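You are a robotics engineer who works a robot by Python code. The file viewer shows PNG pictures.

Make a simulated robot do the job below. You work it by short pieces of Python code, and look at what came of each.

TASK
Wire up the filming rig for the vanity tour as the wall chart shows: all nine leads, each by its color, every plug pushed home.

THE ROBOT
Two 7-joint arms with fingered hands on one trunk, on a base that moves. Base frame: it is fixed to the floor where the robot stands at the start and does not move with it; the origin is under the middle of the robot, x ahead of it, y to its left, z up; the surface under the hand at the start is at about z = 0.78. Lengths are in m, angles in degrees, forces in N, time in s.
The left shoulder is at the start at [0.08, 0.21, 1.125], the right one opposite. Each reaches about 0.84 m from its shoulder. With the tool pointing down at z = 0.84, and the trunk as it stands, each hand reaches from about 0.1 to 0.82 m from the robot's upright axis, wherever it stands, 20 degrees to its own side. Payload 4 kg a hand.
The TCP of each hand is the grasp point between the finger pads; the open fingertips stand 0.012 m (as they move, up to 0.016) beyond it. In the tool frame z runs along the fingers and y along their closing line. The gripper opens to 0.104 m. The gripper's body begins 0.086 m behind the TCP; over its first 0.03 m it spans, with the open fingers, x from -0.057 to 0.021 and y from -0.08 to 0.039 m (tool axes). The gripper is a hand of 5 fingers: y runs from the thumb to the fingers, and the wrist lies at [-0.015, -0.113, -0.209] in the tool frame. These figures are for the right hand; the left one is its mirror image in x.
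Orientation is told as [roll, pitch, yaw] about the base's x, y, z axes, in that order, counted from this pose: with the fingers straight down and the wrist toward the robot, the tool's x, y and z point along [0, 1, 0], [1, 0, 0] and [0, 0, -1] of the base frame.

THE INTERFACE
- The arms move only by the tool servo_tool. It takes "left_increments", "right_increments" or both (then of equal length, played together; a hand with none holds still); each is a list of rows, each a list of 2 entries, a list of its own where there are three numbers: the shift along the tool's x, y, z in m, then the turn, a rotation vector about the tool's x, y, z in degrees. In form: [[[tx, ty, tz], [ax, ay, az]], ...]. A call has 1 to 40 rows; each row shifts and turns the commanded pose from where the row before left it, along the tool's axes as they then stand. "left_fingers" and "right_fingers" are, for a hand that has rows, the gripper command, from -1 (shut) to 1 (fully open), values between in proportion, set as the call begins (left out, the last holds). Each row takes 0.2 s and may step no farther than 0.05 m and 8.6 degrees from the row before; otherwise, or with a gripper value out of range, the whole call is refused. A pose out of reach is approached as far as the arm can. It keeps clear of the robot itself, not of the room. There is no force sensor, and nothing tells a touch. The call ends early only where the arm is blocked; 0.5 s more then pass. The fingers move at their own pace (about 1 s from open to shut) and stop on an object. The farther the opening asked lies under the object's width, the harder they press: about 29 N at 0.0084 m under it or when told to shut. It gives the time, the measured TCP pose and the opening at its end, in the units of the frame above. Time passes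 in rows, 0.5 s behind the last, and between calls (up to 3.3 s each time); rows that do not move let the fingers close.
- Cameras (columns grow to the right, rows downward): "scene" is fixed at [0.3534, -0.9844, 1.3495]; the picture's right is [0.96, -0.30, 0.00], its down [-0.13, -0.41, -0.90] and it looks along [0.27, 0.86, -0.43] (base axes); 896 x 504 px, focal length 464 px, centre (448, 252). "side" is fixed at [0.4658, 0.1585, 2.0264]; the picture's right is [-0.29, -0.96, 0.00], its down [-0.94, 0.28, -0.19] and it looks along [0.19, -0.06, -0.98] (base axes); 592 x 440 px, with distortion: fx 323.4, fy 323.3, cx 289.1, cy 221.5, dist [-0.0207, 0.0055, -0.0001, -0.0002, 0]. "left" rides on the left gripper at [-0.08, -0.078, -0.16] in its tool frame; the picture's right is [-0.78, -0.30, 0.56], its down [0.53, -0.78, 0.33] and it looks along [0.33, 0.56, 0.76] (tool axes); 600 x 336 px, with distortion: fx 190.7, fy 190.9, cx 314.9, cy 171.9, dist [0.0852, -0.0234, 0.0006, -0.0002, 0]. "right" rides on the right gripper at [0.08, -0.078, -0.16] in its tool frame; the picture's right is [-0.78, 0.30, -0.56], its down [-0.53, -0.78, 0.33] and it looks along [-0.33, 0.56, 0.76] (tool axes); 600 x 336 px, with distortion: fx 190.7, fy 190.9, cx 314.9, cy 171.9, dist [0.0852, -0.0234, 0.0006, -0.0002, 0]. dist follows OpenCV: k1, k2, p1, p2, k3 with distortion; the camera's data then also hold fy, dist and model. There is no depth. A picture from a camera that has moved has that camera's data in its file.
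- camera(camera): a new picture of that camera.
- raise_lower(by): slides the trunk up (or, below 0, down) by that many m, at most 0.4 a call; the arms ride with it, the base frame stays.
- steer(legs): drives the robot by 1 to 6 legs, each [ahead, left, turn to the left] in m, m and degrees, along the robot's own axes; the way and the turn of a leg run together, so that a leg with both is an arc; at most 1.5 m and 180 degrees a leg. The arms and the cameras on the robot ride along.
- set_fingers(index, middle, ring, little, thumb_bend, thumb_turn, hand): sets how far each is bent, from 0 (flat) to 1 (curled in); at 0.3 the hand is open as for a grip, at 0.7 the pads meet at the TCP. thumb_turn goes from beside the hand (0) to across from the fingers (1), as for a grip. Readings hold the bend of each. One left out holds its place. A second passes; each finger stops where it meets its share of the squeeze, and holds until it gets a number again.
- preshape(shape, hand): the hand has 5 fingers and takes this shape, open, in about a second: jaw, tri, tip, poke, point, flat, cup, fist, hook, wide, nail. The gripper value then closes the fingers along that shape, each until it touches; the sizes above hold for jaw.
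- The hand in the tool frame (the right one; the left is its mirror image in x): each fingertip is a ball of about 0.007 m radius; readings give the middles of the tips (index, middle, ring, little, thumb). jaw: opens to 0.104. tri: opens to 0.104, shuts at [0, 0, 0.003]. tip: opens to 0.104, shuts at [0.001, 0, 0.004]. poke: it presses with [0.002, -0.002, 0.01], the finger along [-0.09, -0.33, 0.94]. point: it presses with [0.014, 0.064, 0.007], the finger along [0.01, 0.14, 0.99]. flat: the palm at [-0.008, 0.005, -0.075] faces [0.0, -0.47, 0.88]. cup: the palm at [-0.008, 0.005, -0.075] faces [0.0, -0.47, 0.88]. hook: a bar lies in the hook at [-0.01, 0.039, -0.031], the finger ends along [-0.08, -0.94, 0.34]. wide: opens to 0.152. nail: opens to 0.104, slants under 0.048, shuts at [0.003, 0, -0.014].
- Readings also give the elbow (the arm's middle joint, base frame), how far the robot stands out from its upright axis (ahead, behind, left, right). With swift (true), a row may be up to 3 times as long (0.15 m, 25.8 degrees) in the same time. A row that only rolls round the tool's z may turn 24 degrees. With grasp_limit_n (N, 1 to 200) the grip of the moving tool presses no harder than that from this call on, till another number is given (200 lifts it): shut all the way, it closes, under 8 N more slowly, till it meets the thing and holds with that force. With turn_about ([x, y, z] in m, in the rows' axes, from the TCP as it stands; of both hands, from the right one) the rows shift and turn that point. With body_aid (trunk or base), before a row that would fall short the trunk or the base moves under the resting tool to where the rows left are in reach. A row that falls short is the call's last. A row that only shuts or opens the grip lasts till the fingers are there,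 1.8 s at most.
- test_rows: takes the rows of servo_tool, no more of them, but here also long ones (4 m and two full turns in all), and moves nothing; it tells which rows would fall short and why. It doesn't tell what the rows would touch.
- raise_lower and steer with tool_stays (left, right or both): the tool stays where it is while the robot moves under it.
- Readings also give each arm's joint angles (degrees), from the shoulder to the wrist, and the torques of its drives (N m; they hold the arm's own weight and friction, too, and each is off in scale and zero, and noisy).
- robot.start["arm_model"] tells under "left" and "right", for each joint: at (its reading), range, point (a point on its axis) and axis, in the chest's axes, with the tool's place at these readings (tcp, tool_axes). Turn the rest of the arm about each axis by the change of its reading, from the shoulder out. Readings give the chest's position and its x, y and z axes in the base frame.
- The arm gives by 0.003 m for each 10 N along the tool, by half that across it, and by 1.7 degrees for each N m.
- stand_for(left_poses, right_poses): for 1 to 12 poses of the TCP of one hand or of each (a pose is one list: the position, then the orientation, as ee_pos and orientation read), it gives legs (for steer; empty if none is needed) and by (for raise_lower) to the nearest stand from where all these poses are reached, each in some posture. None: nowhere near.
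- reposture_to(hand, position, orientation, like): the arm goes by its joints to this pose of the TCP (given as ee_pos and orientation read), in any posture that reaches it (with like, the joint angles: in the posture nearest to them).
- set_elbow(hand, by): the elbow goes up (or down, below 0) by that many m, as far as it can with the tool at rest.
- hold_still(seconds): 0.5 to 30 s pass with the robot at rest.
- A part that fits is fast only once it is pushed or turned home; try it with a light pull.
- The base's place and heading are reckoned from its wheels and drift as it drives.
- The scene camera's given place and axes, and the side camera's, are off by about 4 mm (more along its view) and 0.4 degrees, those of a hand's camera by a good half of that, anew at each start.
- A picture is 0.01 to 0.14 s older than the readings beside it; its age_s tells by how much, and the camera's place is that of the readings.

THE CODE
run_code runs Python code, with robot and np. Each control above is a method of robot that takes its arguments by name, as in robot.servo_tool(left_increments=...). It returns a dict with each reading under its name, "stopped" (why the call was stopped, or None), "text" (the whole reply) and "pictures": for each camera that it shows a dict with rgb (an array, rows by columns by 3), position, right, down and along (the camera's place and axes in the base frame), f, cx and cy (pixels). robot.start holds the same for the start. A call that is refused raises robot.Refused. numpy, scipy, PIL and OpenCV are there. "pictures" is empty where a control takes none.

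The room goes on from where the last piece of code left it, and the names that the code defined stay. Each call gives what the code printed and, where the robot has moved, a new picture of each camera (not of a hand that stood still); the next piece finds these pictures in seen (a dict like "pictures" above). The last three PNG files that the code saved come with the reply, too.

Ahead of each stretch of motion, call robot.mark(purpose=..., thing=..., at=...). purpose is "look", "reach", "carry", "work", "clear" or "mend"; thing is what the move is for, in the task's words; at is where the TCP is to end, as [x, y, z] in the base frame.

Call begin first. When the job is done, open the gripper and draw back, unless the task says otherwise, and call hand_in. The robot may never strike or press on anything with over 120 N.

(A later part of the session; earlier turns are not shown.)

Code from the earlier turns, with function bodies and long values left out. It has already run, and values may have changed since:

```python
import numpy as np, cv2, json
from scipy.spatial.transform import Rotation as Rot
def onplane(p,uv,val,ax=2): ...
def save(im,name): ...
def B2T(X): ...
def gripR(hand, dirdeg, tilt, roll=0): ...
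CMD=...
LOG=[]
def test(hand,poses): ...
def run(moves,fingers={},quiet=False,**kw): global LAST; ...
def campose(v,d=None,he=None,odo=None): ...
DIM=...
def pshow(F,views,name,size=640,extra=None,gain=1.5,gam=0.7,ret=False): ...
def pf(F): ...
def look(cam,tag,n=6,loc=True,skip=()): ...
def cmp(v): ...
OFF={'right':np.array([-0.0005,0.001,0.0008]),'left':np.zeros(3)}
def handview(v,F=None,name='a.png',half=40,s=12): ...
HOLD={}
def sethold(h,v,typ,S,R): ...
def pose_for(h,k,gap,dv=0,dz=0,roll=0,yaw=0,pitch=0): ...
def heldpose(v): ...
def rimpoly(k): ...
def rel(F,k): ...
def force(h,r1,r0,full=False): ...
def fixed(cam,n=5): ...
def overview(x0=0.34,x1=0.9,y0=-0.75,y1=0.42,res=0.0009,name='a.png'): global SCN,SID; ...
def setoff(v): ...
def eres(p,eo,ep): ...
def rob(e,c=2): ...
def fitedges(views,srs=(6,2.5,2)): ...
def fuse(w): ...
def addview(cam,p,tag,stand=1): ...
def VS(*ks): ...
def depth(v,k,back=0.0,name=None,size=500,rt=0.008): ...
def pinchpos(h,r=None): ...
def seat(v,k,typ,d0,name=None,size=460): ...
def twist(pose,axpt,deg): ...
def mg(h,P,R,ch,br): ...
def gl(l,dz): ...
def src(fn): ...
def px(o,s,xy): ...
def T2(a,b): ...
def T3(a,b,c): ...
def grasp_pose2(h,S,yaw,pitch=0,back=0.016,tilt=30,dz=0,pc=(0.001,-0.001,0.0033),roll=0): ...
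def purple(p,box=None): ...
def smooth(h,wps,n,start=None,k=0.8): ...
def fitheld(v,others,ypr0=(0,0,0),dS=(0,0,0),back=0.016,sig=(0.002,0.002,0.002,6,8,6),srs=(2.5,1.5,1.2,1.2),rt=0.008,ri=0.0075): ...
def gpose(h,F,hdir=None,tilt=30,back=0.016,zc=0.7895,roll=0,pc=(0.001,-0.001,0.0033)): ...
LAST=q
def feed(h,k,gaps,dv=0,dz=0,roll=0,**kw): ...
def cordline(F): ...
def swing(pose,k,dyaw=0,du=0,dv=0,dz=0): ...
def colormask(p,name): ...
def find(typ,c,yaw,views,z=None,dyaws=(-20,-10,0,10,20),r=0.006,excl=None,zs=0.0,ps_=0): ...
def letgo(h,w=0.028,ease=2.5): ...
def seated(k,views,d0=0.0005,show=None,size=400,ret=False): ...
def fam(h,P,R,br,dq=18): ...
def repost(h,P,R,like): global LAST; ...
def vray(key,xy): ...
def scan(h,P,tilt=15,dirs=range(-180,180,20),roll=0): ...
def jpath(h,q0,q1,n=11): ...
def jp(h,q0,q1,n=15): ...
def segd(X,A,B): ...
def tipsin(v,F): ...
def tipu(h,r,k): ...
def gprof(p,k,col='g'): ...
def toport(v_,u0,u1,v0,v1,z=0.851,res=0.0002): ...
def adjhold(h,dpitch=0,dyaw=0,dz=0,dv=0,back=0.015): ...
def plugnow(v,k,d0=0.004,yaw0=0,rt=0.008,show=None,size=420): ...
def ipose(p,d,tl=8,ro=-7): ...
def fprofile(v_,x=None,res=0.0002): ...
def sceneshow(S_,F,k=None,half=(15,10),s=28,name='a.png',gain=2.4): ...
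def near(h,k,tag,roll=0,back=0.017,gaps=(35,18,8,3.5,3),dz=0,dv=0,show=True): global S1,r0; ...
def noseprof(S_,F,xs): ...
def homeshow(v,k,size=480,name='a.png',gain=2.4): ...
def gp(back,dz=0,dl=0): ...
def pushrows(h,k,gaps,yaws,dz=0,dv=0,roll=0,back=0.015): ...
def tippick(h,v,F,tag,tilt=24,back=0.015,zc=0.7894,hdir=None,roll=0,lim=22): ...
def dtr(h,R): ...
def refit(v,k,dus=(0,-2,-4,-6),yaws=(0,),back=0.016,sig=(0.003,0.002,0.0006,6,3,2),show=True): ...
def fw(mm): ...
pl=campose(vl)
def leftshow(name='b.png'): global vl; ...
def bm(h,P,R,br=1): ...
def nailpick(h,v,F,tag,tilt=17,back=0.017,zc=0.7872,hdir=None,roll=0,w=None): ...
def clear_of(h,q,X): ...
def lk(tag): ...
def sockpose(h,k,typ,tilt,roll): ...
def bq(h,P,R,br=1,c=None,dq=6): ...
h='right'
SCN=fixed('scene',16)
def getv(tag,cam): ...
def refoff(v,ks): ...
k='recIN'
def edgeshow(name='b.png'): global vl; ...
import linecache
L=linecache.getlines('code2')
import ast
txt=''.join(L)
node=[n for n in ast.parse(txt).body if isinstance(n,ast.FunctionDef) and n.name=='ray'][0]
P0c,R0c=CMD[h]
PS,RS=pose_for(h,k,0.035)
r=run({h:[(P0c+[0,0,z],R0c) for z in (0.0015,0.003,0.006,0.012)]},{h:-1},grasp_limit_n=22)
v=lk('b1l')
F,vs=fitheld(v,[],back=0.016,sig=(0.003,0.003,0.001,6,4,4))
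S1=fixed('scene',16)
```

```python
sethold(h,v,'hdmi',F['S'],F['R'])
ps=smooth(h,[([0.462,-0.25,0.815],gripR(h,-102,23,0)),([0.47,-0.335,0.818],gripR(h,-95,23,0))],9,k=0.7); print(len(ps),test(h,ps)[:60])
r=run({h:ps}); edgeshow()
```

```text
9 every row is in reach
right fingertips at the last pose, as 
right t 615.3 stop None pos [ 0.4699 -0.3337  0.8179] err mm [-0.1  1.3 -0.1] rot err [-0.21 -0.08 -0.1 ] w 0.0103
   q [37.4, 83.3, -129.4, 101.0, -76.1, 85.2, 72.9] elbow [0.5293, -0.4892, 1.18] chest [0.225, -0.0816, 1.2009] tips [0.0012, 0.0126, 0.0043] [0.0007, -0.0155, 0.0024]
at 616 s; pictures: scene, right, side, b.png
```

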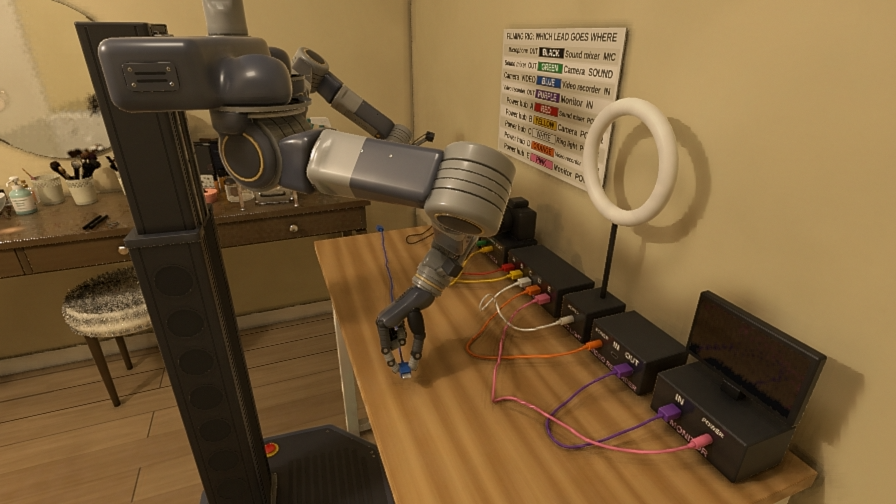

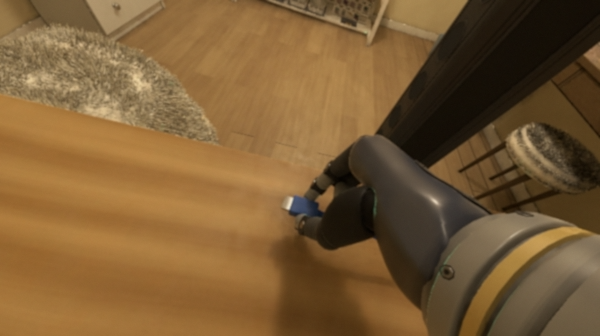

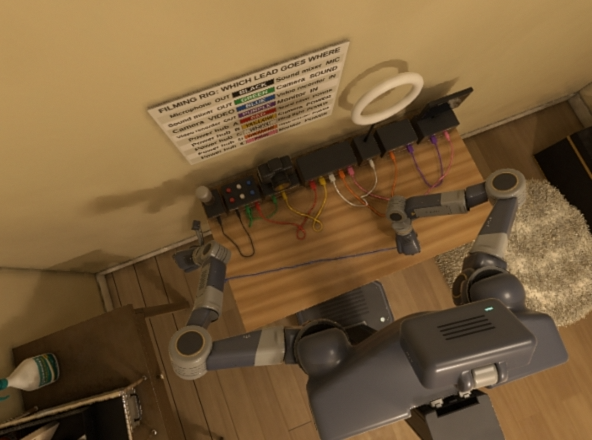

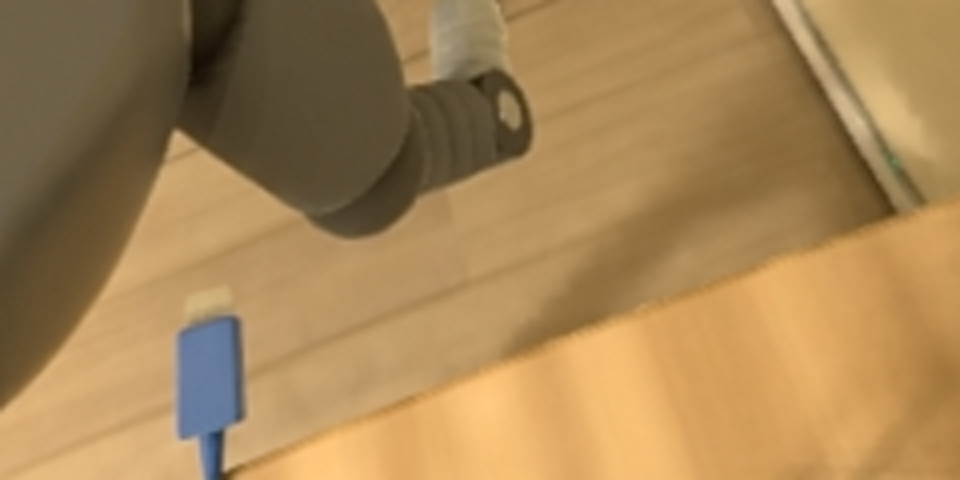

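```python
overview(name='a.png'); edgeshow('b.png')
save(np.clip(SCN['f32'],0,255).astype(np.uint8) if 'f32' in SCN else SCN['rgb'],'c.png')
print(CMD['right'][0],CMD['left'][0])
```

```text
[ 0.47  -0.335  0.818] [0.68 0.46 0.88]
at 616 s; pictures: a.png, b.png, c.png
```

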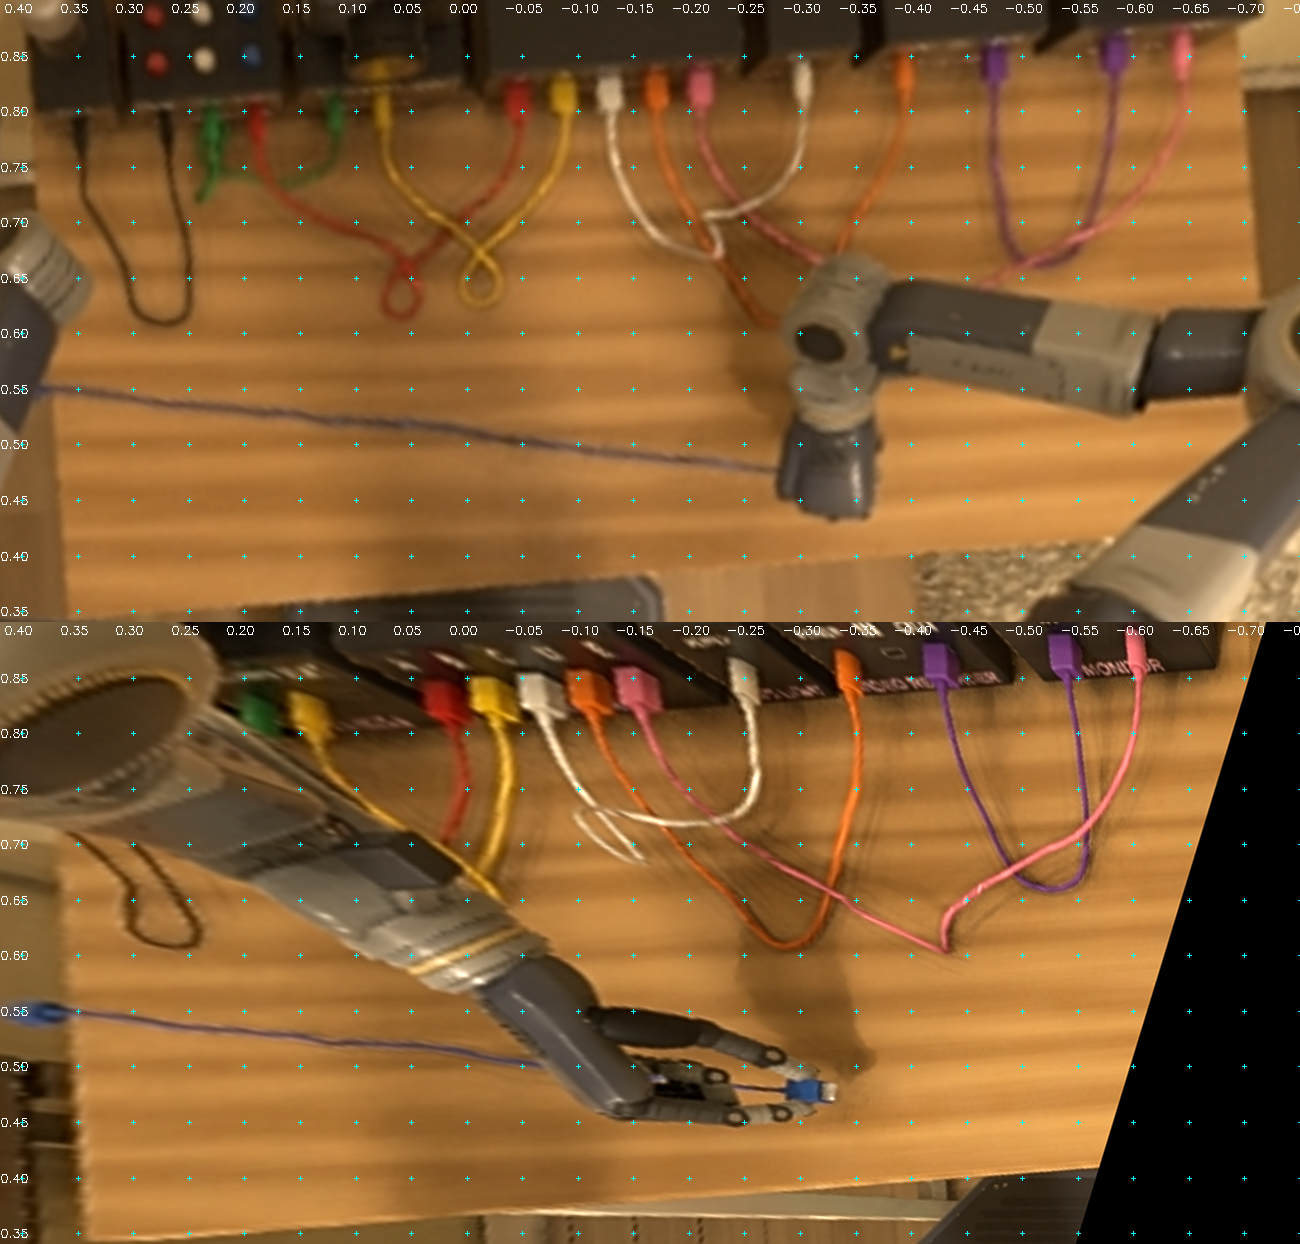

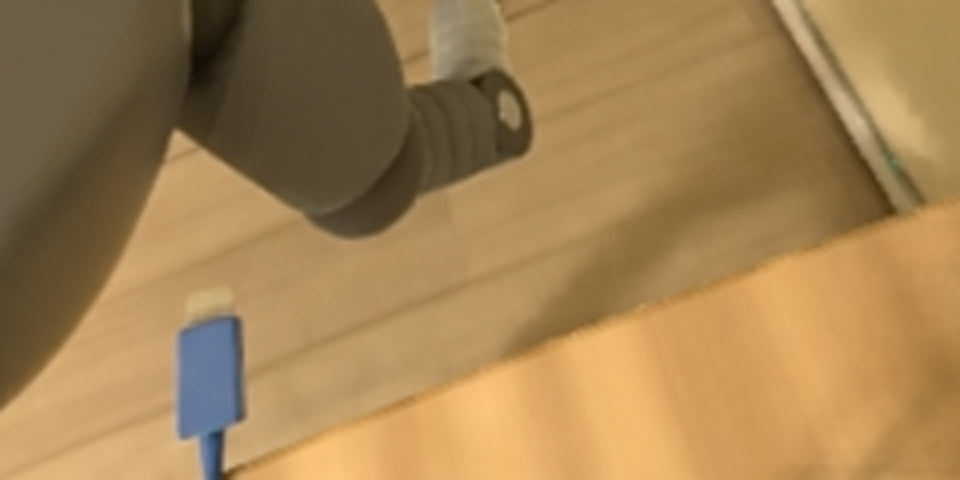

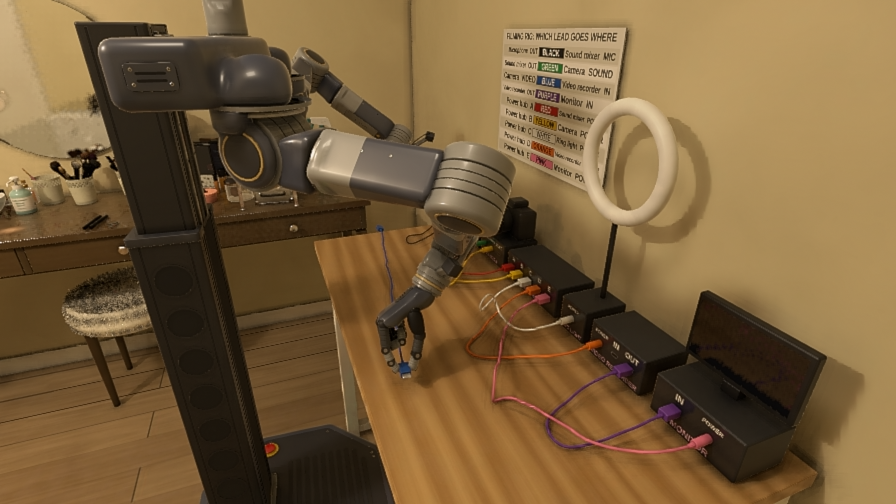

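```python
h='right'; k='recIN'
robot.mark(purpose='carry',thing='blue lead, recorder end',at=[float(x) for x in np.round(PS,3)])
P0,Rr=CMD[h][0].copy(),CMD[h][1].copy(); rA=LAST
d=np.array([-0.09,-1,0]); d/=np.linalg.norm(d)
r=run({h:[(P0+d*s,Rr) for s in (0.003,0.007,0.011,0.015,0.019,0.023,0.026)]})
force(h,r,rA); edgeshow('b.png')
print(r[h+'_opening'] if h+'_opening' in r else '')
```

```text
right t 617.7 stop None pos [ 0.4671 -0.3603  0.8183] err mm [-0.6  0.6  0.3] rot err [-0.3   0.03 -0.2 ] w 0.0109
   q [42.0, 84.7, -130.9, 102.1, -77.9, 85.4, 69.7] elbow [0.5129, -0.5023, 1.1864] chest [0.224, -0.0812, 1.2001] tips [0.0012, 0.0126, 0.0043] [0.0027, -0.0173, 0.0041]
hand pushes (u,v,z) N [ 0.3  0.7 -0.8] resid [ 0.22  0.34 -0.    0.27 -0.04 -0.06  0.08]
at 618 s; pictures: scene, right, side, b.png
```

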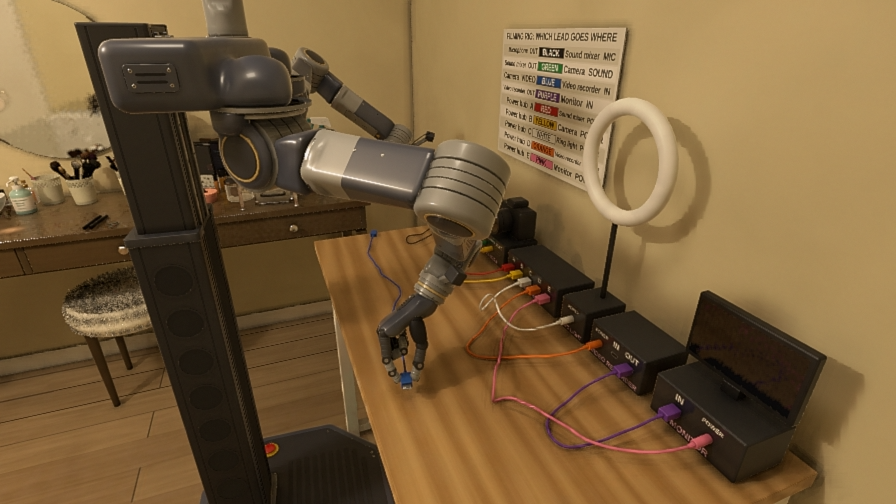

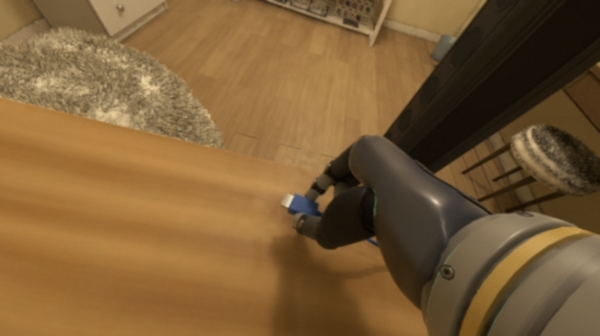

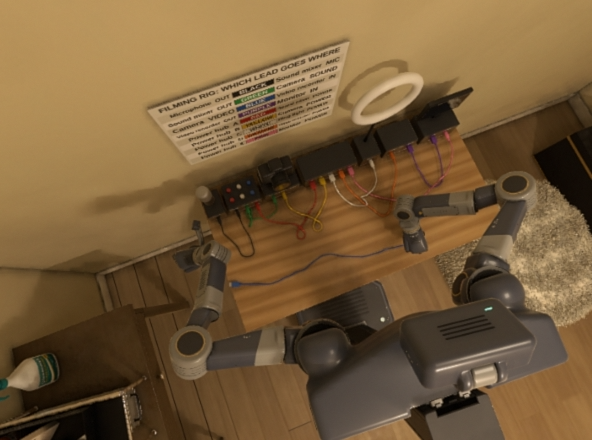

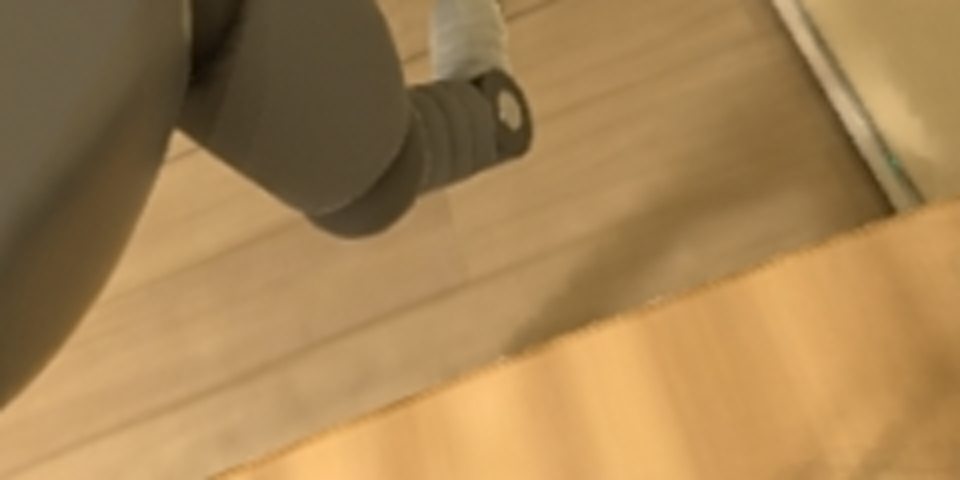

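```python
overview(name='a.png')
v=lk('b1_afteredge'); Hh=heldpose(v); Hh['typ']=HOLD[h]['typ']; Hh['dim']=np.array(DIM[Hh['typ']])
pshow(Hh,[(h,campose(v)),('scene',SCN)],'b.png',420)
vl=look('left','edge',n=8,loc=False); save(cv2.resize(np.clip(vl['raw']['f32']*1.3,0,255).astype(np.uint8),None,fx=2,fy=2,interpolation=cv2.INTER_CUBIC),'c.png')
```

```text
vision-cmd [-1.8  0.7  0.2] [-0.23 -0.01 -0.25] read-cmd [-0.6  0.6  0.3] cam-cmd [-1.8  0.7  0.2] fk-cmd [-2.4 -0.1  0. ]
at 618 s; pictures: a.png, b.png, c.png
```

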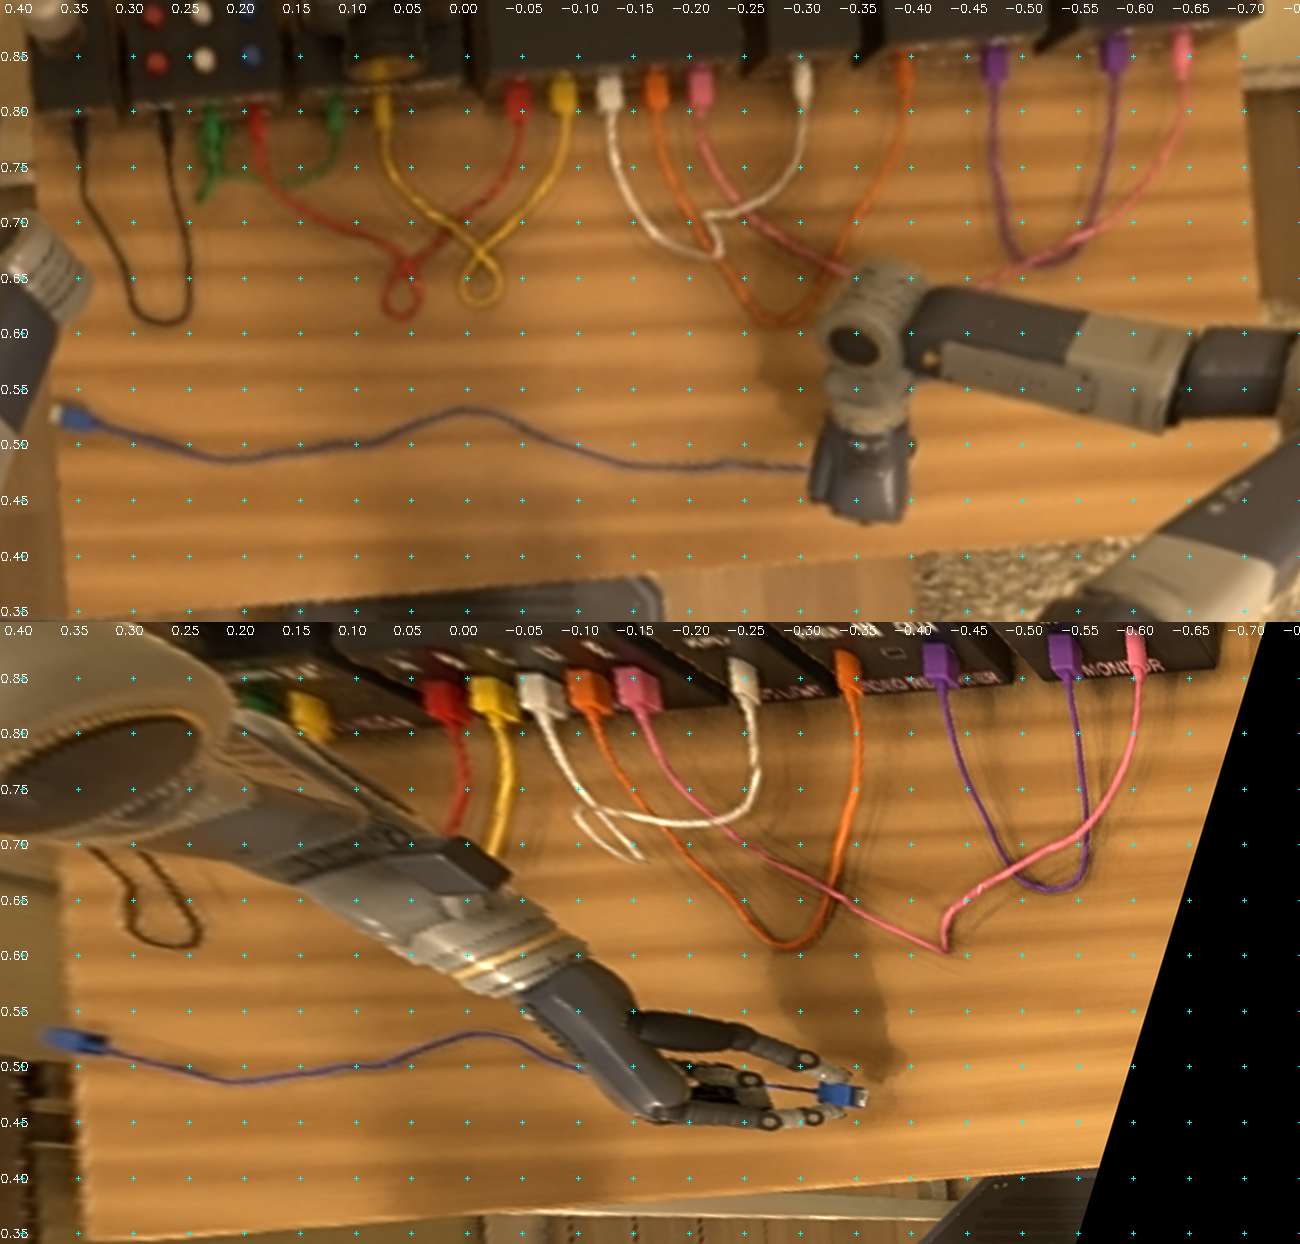

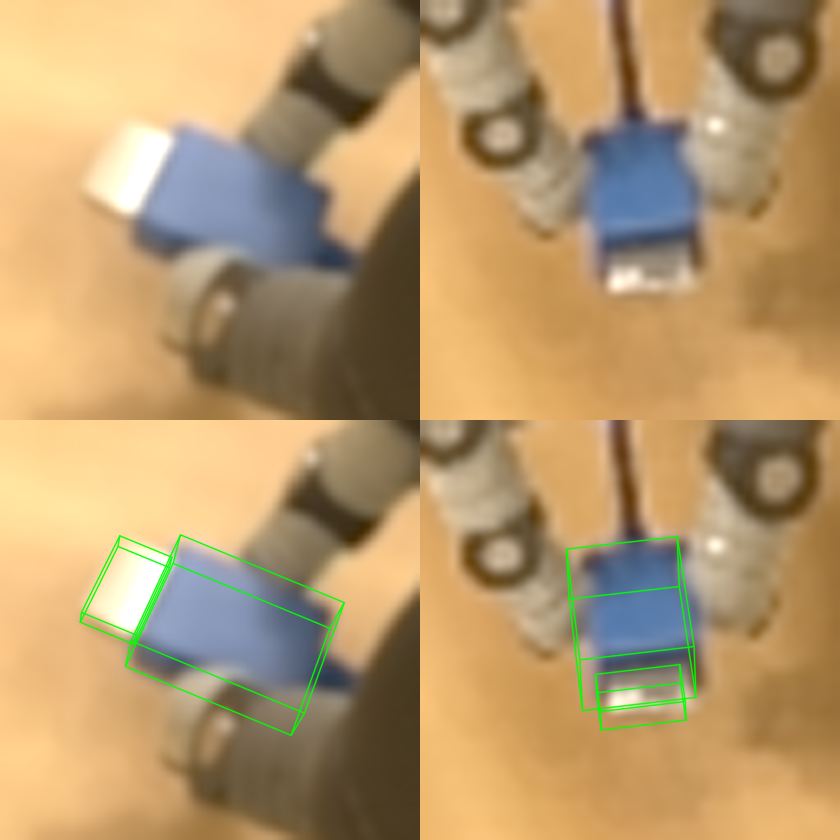

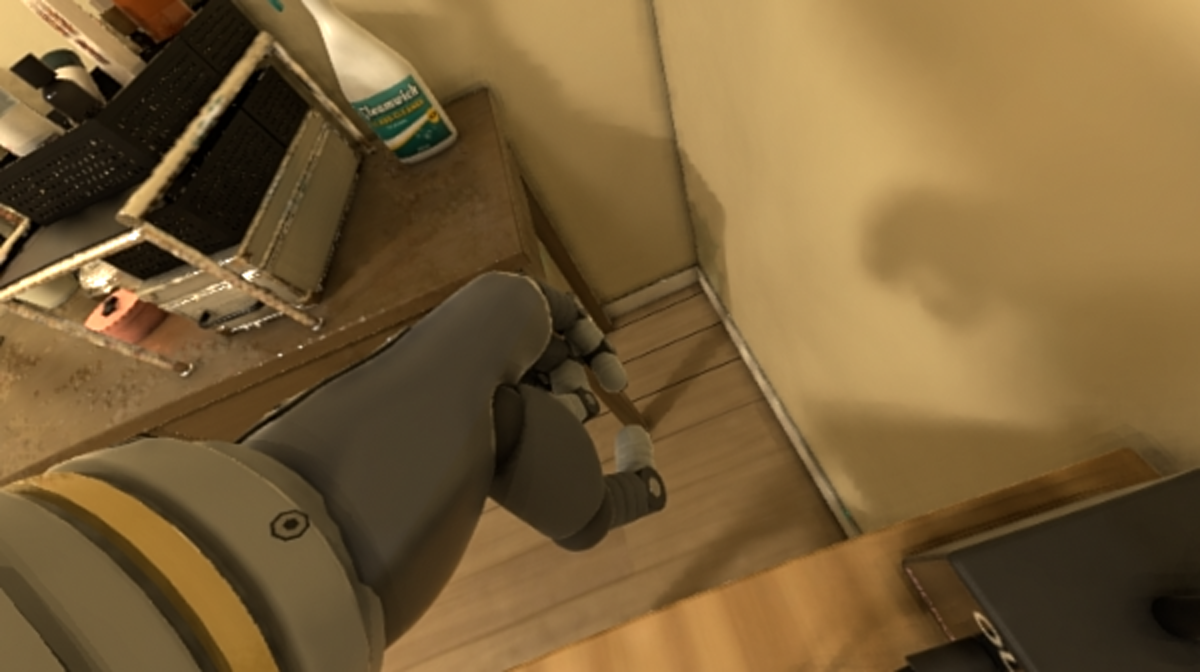

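```python
F,vs=fitheld(v,[('scene',SCN)],sig=(0.002,0.002,0.002,6,10,6)); pf(F); tipsin(v,F); pshow(F,vs,'b.png',420)
Hold0=dict(HOLD[h])
print(np.round(Hh['S'],4), np.round(Rot.from_matrix(Hh['R']).as_euler('ZYX',degrees=True),1))
wp=[(np.array([0.475,-0.415,0.83]),gripR(h,-75,23)),(np.array([0.56,-0.45,0.845]),gripR(h,-40,23)),(np.array([0.70,-0.435,0.84]),gripR(h,-6,23)),(PS,RS)]
ps=smooth(h,wp,18); print(len(ps),test(h,ps)); print(PS)
```

```text
hdmi S [ 0.4668 -0.3795  0.8142] ypr [-98.2   3.3   0.7] dim [28.  19.1 11.   9.  14.1  4. ] sd [0.22 0.19 0.49] [0.8 1.5 2.4] 0.35
tips in plug frame [[-15.5, -16.1, 1.6], [-15.7, 13.8, 2.0]]
[ 0.4656 -0.3791  0.8118] [-97.    0.6  -0.2]
23 every row is in reach
right fingertips at the last pose, as now bent (base frame): [[0.784, -0.439, 0.821], [0.749, -0.428, 0.874], [0.731, -0.428, 0.875], [0.719, -0.428, 0.874], [0.782, -0.41, 0.821]]
[ 0.7816 -0.4278  0.8249]
at 618 s; pictures: scene, side, b.png
```

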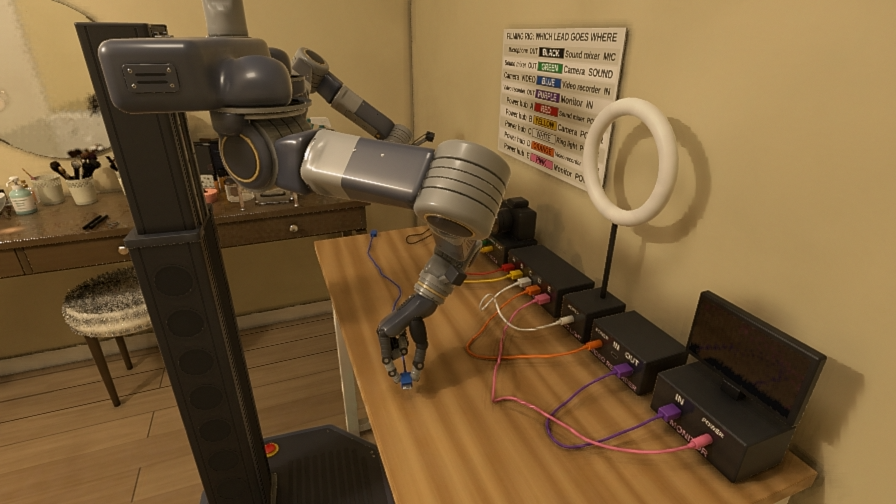

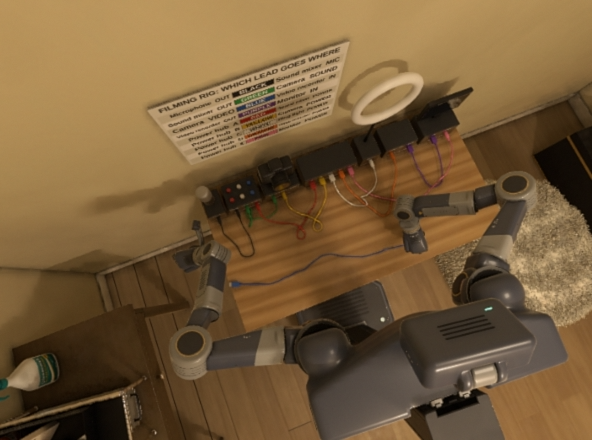

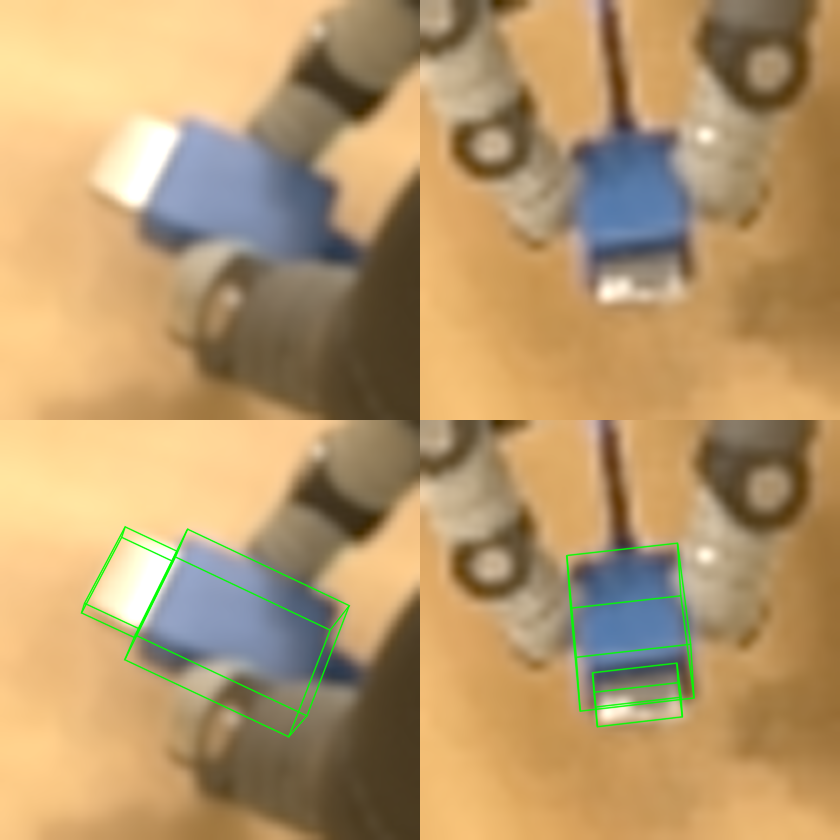

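```python
ps=smooth(h,wp,25)
r=run({h:ps})
v=look(h,'b1_standoff',n=12); cmp(v); SCN=fixed('scene')
F,vs=fitheld(v,[('scene',SCN)],ypr0=(0,2,0),sig=(0.002,0.002,0.001,6,4,2)); pf(F); rel(F,k); tipsin(v,F); pshow(F,vs,'b.png',420,extra=[rimpoly(k)])
```

```text
right t 623.2 stop None pos [ 0.7794 -0.4281  0.8256] err mm [-2.2 -0.3  0.7] rot err [-0.16  0.25  0.01] w 0.0105
   q [39.5, 89.5, -131.2, 84.5, -131.8, 67.3, -17.9] elbow [0.5244, -0.4943, 1.2131] chest [0.2244, -0.0815, 1.199] tips [0.0022, 0.012, 0.0038] [0.0013, -0.017, 0.0034]
loc right b1_standoff ['recPOW', 'recIN'] rms 0.03 d [-0.1  0.2 -0.5] [0.01 0.01 0.  ] sd [0.36 0.33 0.61]
vision-cmd [-1.6 -0.6 -0.1] [-0.12  0.24 -0.06] read-cmd [-2.2 -0.3  0.7] cam-cmd [-1.4 -0.8  0.4] fk-cmd [-3.7 -1.7 -0.6]
hdmi S [ 0.7992 -0.4244  0.818 ] ypr [ 5.9  2.2 -0.1] dim [28.  19.1 11.   9.  14.1  4. ] sd [0.15 0.22 0.44] [0.8 1.5 1.9] 0.29
tip-socket (u,v,z) mm [-35.62  -2.3    0.02] yaw,pitch,roll [ 1.5  2.2 -0.1]
tips in plug frame [[-16.0, -14.0, 4.7], [-16.4, 15.0, 4.9]]
at 623 s; pictures: scene, right, side, b.png
```

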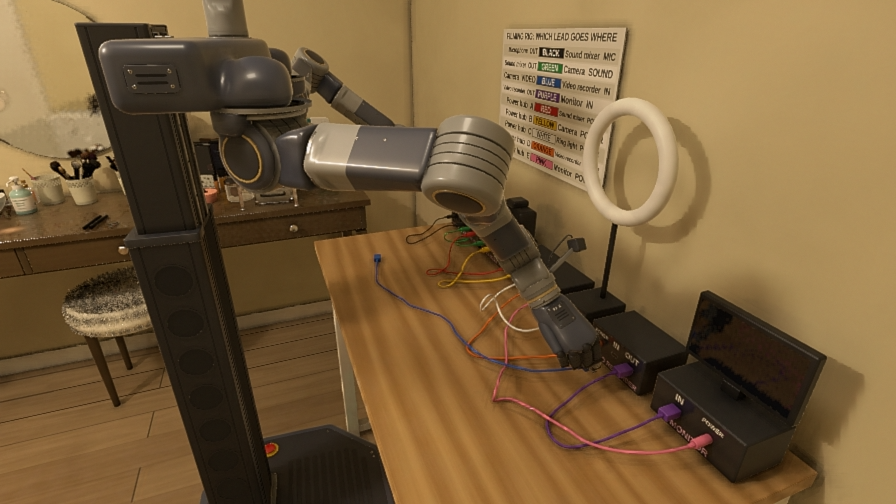

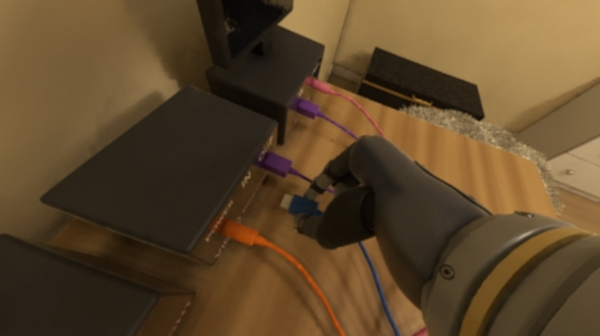

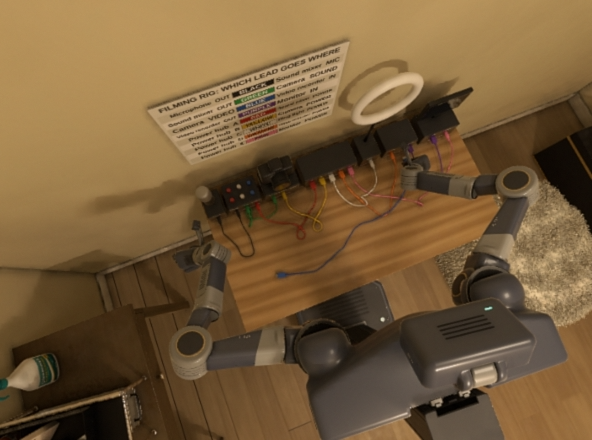

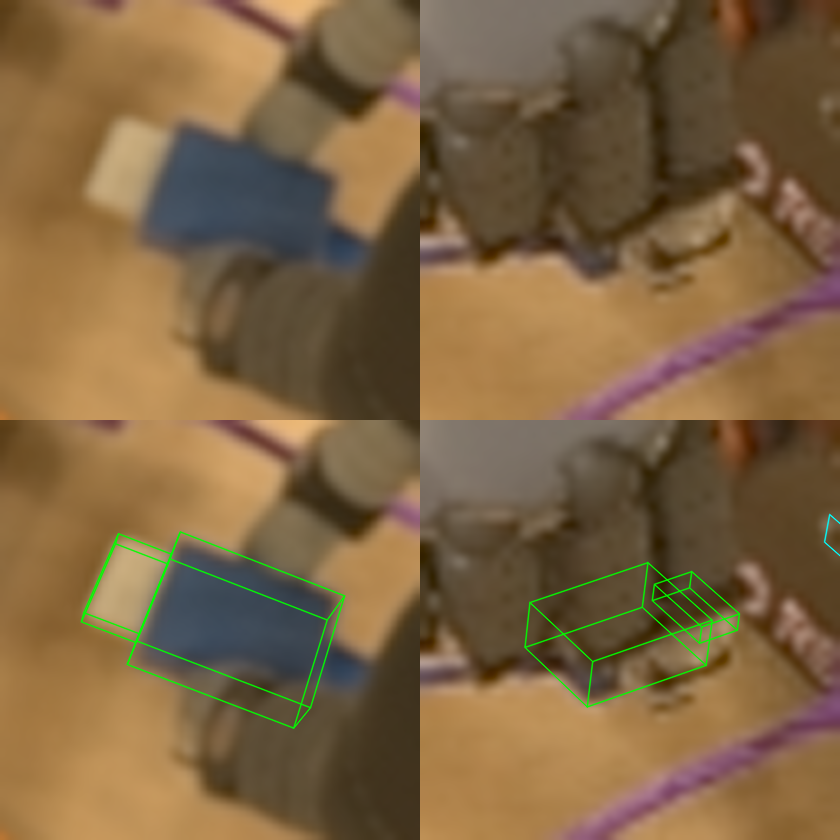

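```python
Hh=heldpose(v); Hh['typ']='hdmi'; Hh['dim']=np.array(DIM['hdmi']); rel(Hh,k); tipsin(v,Hh)
for sz in (0.0002,0.0006,0.002):
    F,vs=fitheld(v,[],sig=(0.002,0.002,sz,6,4,2)); pf(F); rel(F,k); tipsin(v,F)
F,vs=fitheld(v,[],sig=(0.002,0.002,0.0006,6,4,2))
o1=pshow(Hh,vs,None,420,ret=True,gain=2.2); o2=pshow(F,vs,None,420,ret=True,gain=2.2); save(np.hstack([o1,o2]),'b.png')
p=campose(v); d=F['S']-p['position']; print('ray (u,v,z)',np.round(B2T(d/np.linalg.norm(d)),2))
print(v['read'][h+'_fingertips'])
```

```text
tip-socket (u,v,z) mm [-36.2   -3.58  -0.12] yaw,pitch,roll [-1.3 -0.8  0. ]
tips in plug frame [[-14.9, -13.9, 3.5], [-16.8, 15.0, 3.6]]
hdmi S [ 0.799  -0.4243  0.8183] ypr [ 5.4  1.1 -0.1] dim [28.  19.1 11.   9.  14.1  4. ] sd [0.2 0.2 0.2] [1.1 2.2 1.9] 0.17
tip-socket (u,v,z) mm [-35.74  -2.23   0.18] yaw,pitch,roll [ 1.   1.1 -0.1]
tips in plug frame [[-15.8, -14.3, 4.1], [-16.5, 14.7, 4.2]]
hdmi S [ 0.7991 -0.4243  0.8182] ypr [ 5.3  0.8 -0.1] dim [28.  19.1 11.   9.  14.1  4. ] sd [0.19 0.3  0.57] [1.  2.2 1.9] 0.16
tip-socket (u,v,z) mm [-35.73  -2.31   0.  ] yaw,pitch,roll [ 1.   0.8 -0.1]
tips in plug frame [[-15.8, -14.3, 4.1], [-16.6, 14.7, 4.3]]
hdmi S [ 0.7991 -0.4246  0.8173] ypr [ 5.5  0.7 -0. ] dim [28.  19.1 11.   9.  14.1  4. ] sd [0.19 0.58 1.32] [1.1 2.2 1.9] 0.17
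tip-socket (u,v,z) mm [-35.71  -2.58  -0.87] yaw,pitch,roll [ 1.1  0.7 -0. ]
tips in plug frame [[-15.9, -13.9, 4.9], [-16.5, 15.1, 5.1]]
ray (u,v,z) [ 0.05 -0.38 -0.92]
[[0.0022, 0.012, 0.0038], [-0.0094, -0.0021, -0.059], [-0.0247, -0.0042, -0.0654], [-0.0368, -0.0049, -0.07], [0.0013, -0.017, 0.0034]]
at 623 s; pictures: b.png
```

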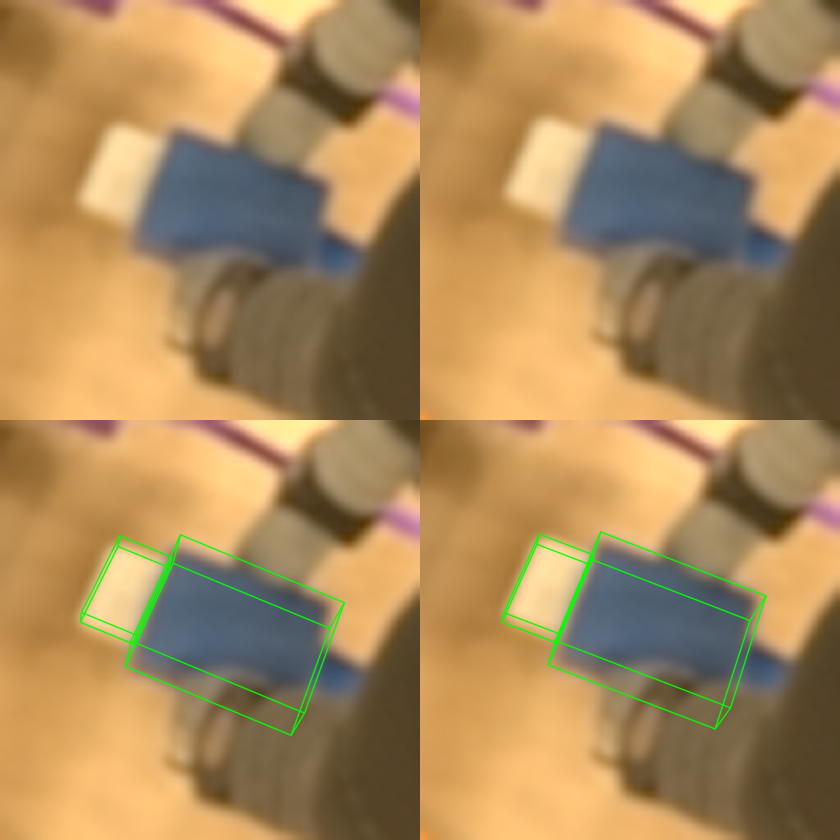

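```python
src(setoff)
sethold(h,v,'hdmi',F['S'],F['R']); OFF[h]=np.array([-0.0016,-0.0006,-0.0001])
r0=feed(h,k,[21,10,3.5,3])
v=look(h,'b1_mouth',n=12); cmp(v)
F,vs=fitheld(v,[],sig=(0.002,0.002,0.0004,4,2,2)); pf(F); rel(F,k); tipsin(v,F); pshow(F,vs,'b.png',480,extra=[rimpoly(k)],gain=2.4)
```

```text
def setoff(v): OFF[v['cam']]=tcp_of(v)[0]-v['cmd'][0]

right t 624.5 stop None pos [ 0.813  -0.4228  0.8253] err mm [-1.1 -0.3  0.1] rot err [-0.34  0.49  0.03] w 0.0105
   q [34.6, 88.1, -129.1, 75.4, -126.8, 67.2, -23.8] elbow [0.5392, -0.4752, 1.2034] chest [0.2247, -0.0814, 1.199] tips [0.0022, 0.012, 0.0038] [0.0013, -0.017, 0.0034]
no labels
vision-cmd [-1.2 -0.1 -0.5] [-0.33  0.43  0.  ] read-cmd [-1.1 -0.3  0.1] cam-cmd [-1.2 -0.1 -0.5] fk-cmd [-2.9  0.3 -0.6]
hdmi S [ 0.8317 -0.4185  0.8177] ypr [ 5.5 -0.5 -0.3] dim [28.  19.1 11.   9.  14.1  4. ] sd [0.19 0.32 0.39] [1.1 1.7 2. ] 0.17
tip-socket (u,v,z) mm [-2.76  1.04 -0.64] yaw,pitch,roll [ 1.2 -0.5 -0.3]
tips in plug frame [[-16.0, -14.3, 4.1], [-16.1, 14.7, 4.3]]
at 624 s; pictures: scene, right, side, b.png
```

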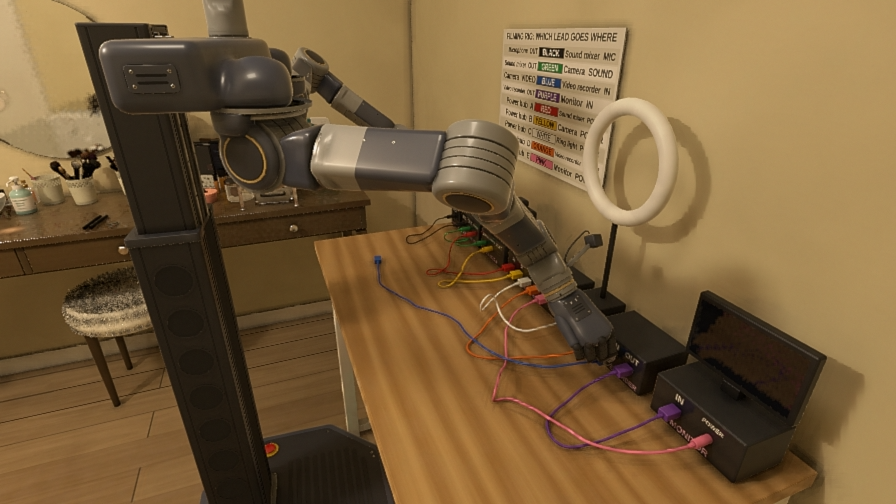

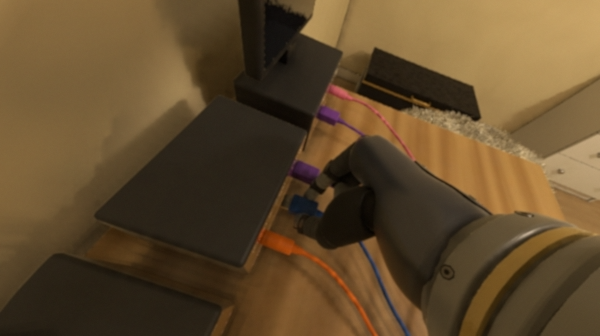

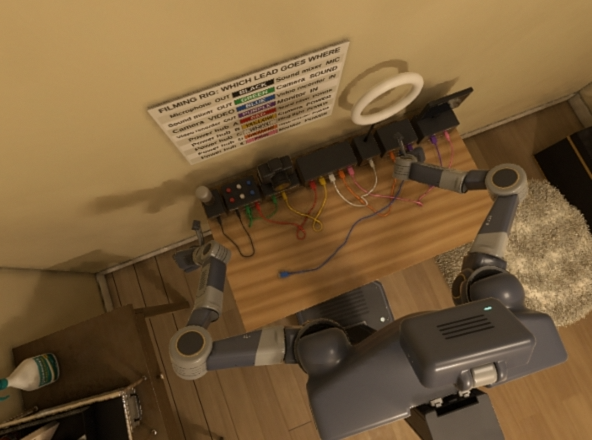

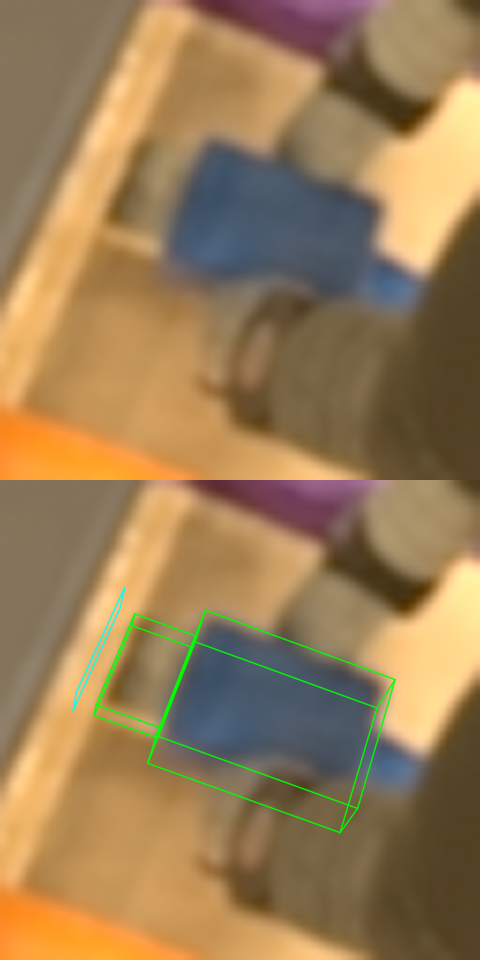

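```python
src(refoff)
try: print(refoff(v,['recPOW','recOUT']))
except Exception as e: print(e)
```

```text
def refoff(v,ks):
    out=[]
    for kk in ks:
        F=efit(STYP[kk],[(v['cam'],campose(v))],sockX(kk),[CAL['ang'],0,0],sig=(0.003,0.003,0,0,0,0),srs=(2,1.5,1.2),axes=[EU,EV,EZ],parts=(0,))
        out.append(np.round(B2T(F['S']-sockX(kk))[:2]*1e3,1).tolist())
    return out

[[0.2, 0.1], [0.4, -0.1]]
at 624 s; pictures: none, as the robot has not moved
```

```python
robot.mark(purpose='work',thing='blue plug into recorder IN',at=[float(x) for x in np.round(pose_for(h,k,-0.009)[0],3)])
r=feed(h,k,[1,-1.5,-4,-6],dv=-0.8,dz=0.6); force(h,r,r0)
v=look(h,'b1_in',n=12,loc=False); v['d']=np.zeros(6); cmp(v)
F,vs=fitheld(v,[],dS=(-1.5,0,0),sig=(0.003,0.002,0.0006,4,3,2)); pf(F); rel(F,k); tipsin(v,F); pshow(F,vs,'b.png',480,extra=[rimpoly(k)],gain=2.4)
```

```text
right t 625.8 stop None pos [ 0.8179 -0.4239  0.8242] err mm [-5.3 -1.3 -1.6] rot err [-0.26  0.69 -0.17] w 0.0111
   q [33.8, 87.7, -128.8, 73.2, -125.8, 66.9, -25.3] elbow [0.5407, -0.4724, 1.2028] chest [0.2232, -0.081, 1.2001] tips [0.0008, 0.011, 0.0044] [0.0013, -0.0167, 0.0032]
hand pushes (u,v,z) N [ 9.7 -0.4 -1.8] resid [-0.44  0.2   0.09 -0.42  0.07  0.03 -0.08]
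vision-cmd [-5.2 -1.1 -1.6] [-0.28  0.72 -0.15] read-cmd [-5.3 -1.3 -1.6] cam-cmd [-5.2 -1.1 -1.6] fk-cmd [-6.4 -0.6  0. ]
hdmi S [ 0.835  -0.4212  0.8171] ypr [ 0.7  0.1 -0.3] dim [28.  19.1 11.   9.  14.1  4. ] sd [0.23 0.4  0.59] [1.2 2.2 2. ] 0.23
tip-socket (u,v,z) mm [ 0.33 -2.59 -1.14] yaw,pitch,roll [-3.7  0.1 -0.3]
tips in plug frame [[-14.1, -13.3, 3.3], [-15.5, 14.4, 4.8]]
at 626 s; pictures: scene, right, side, b.png
```

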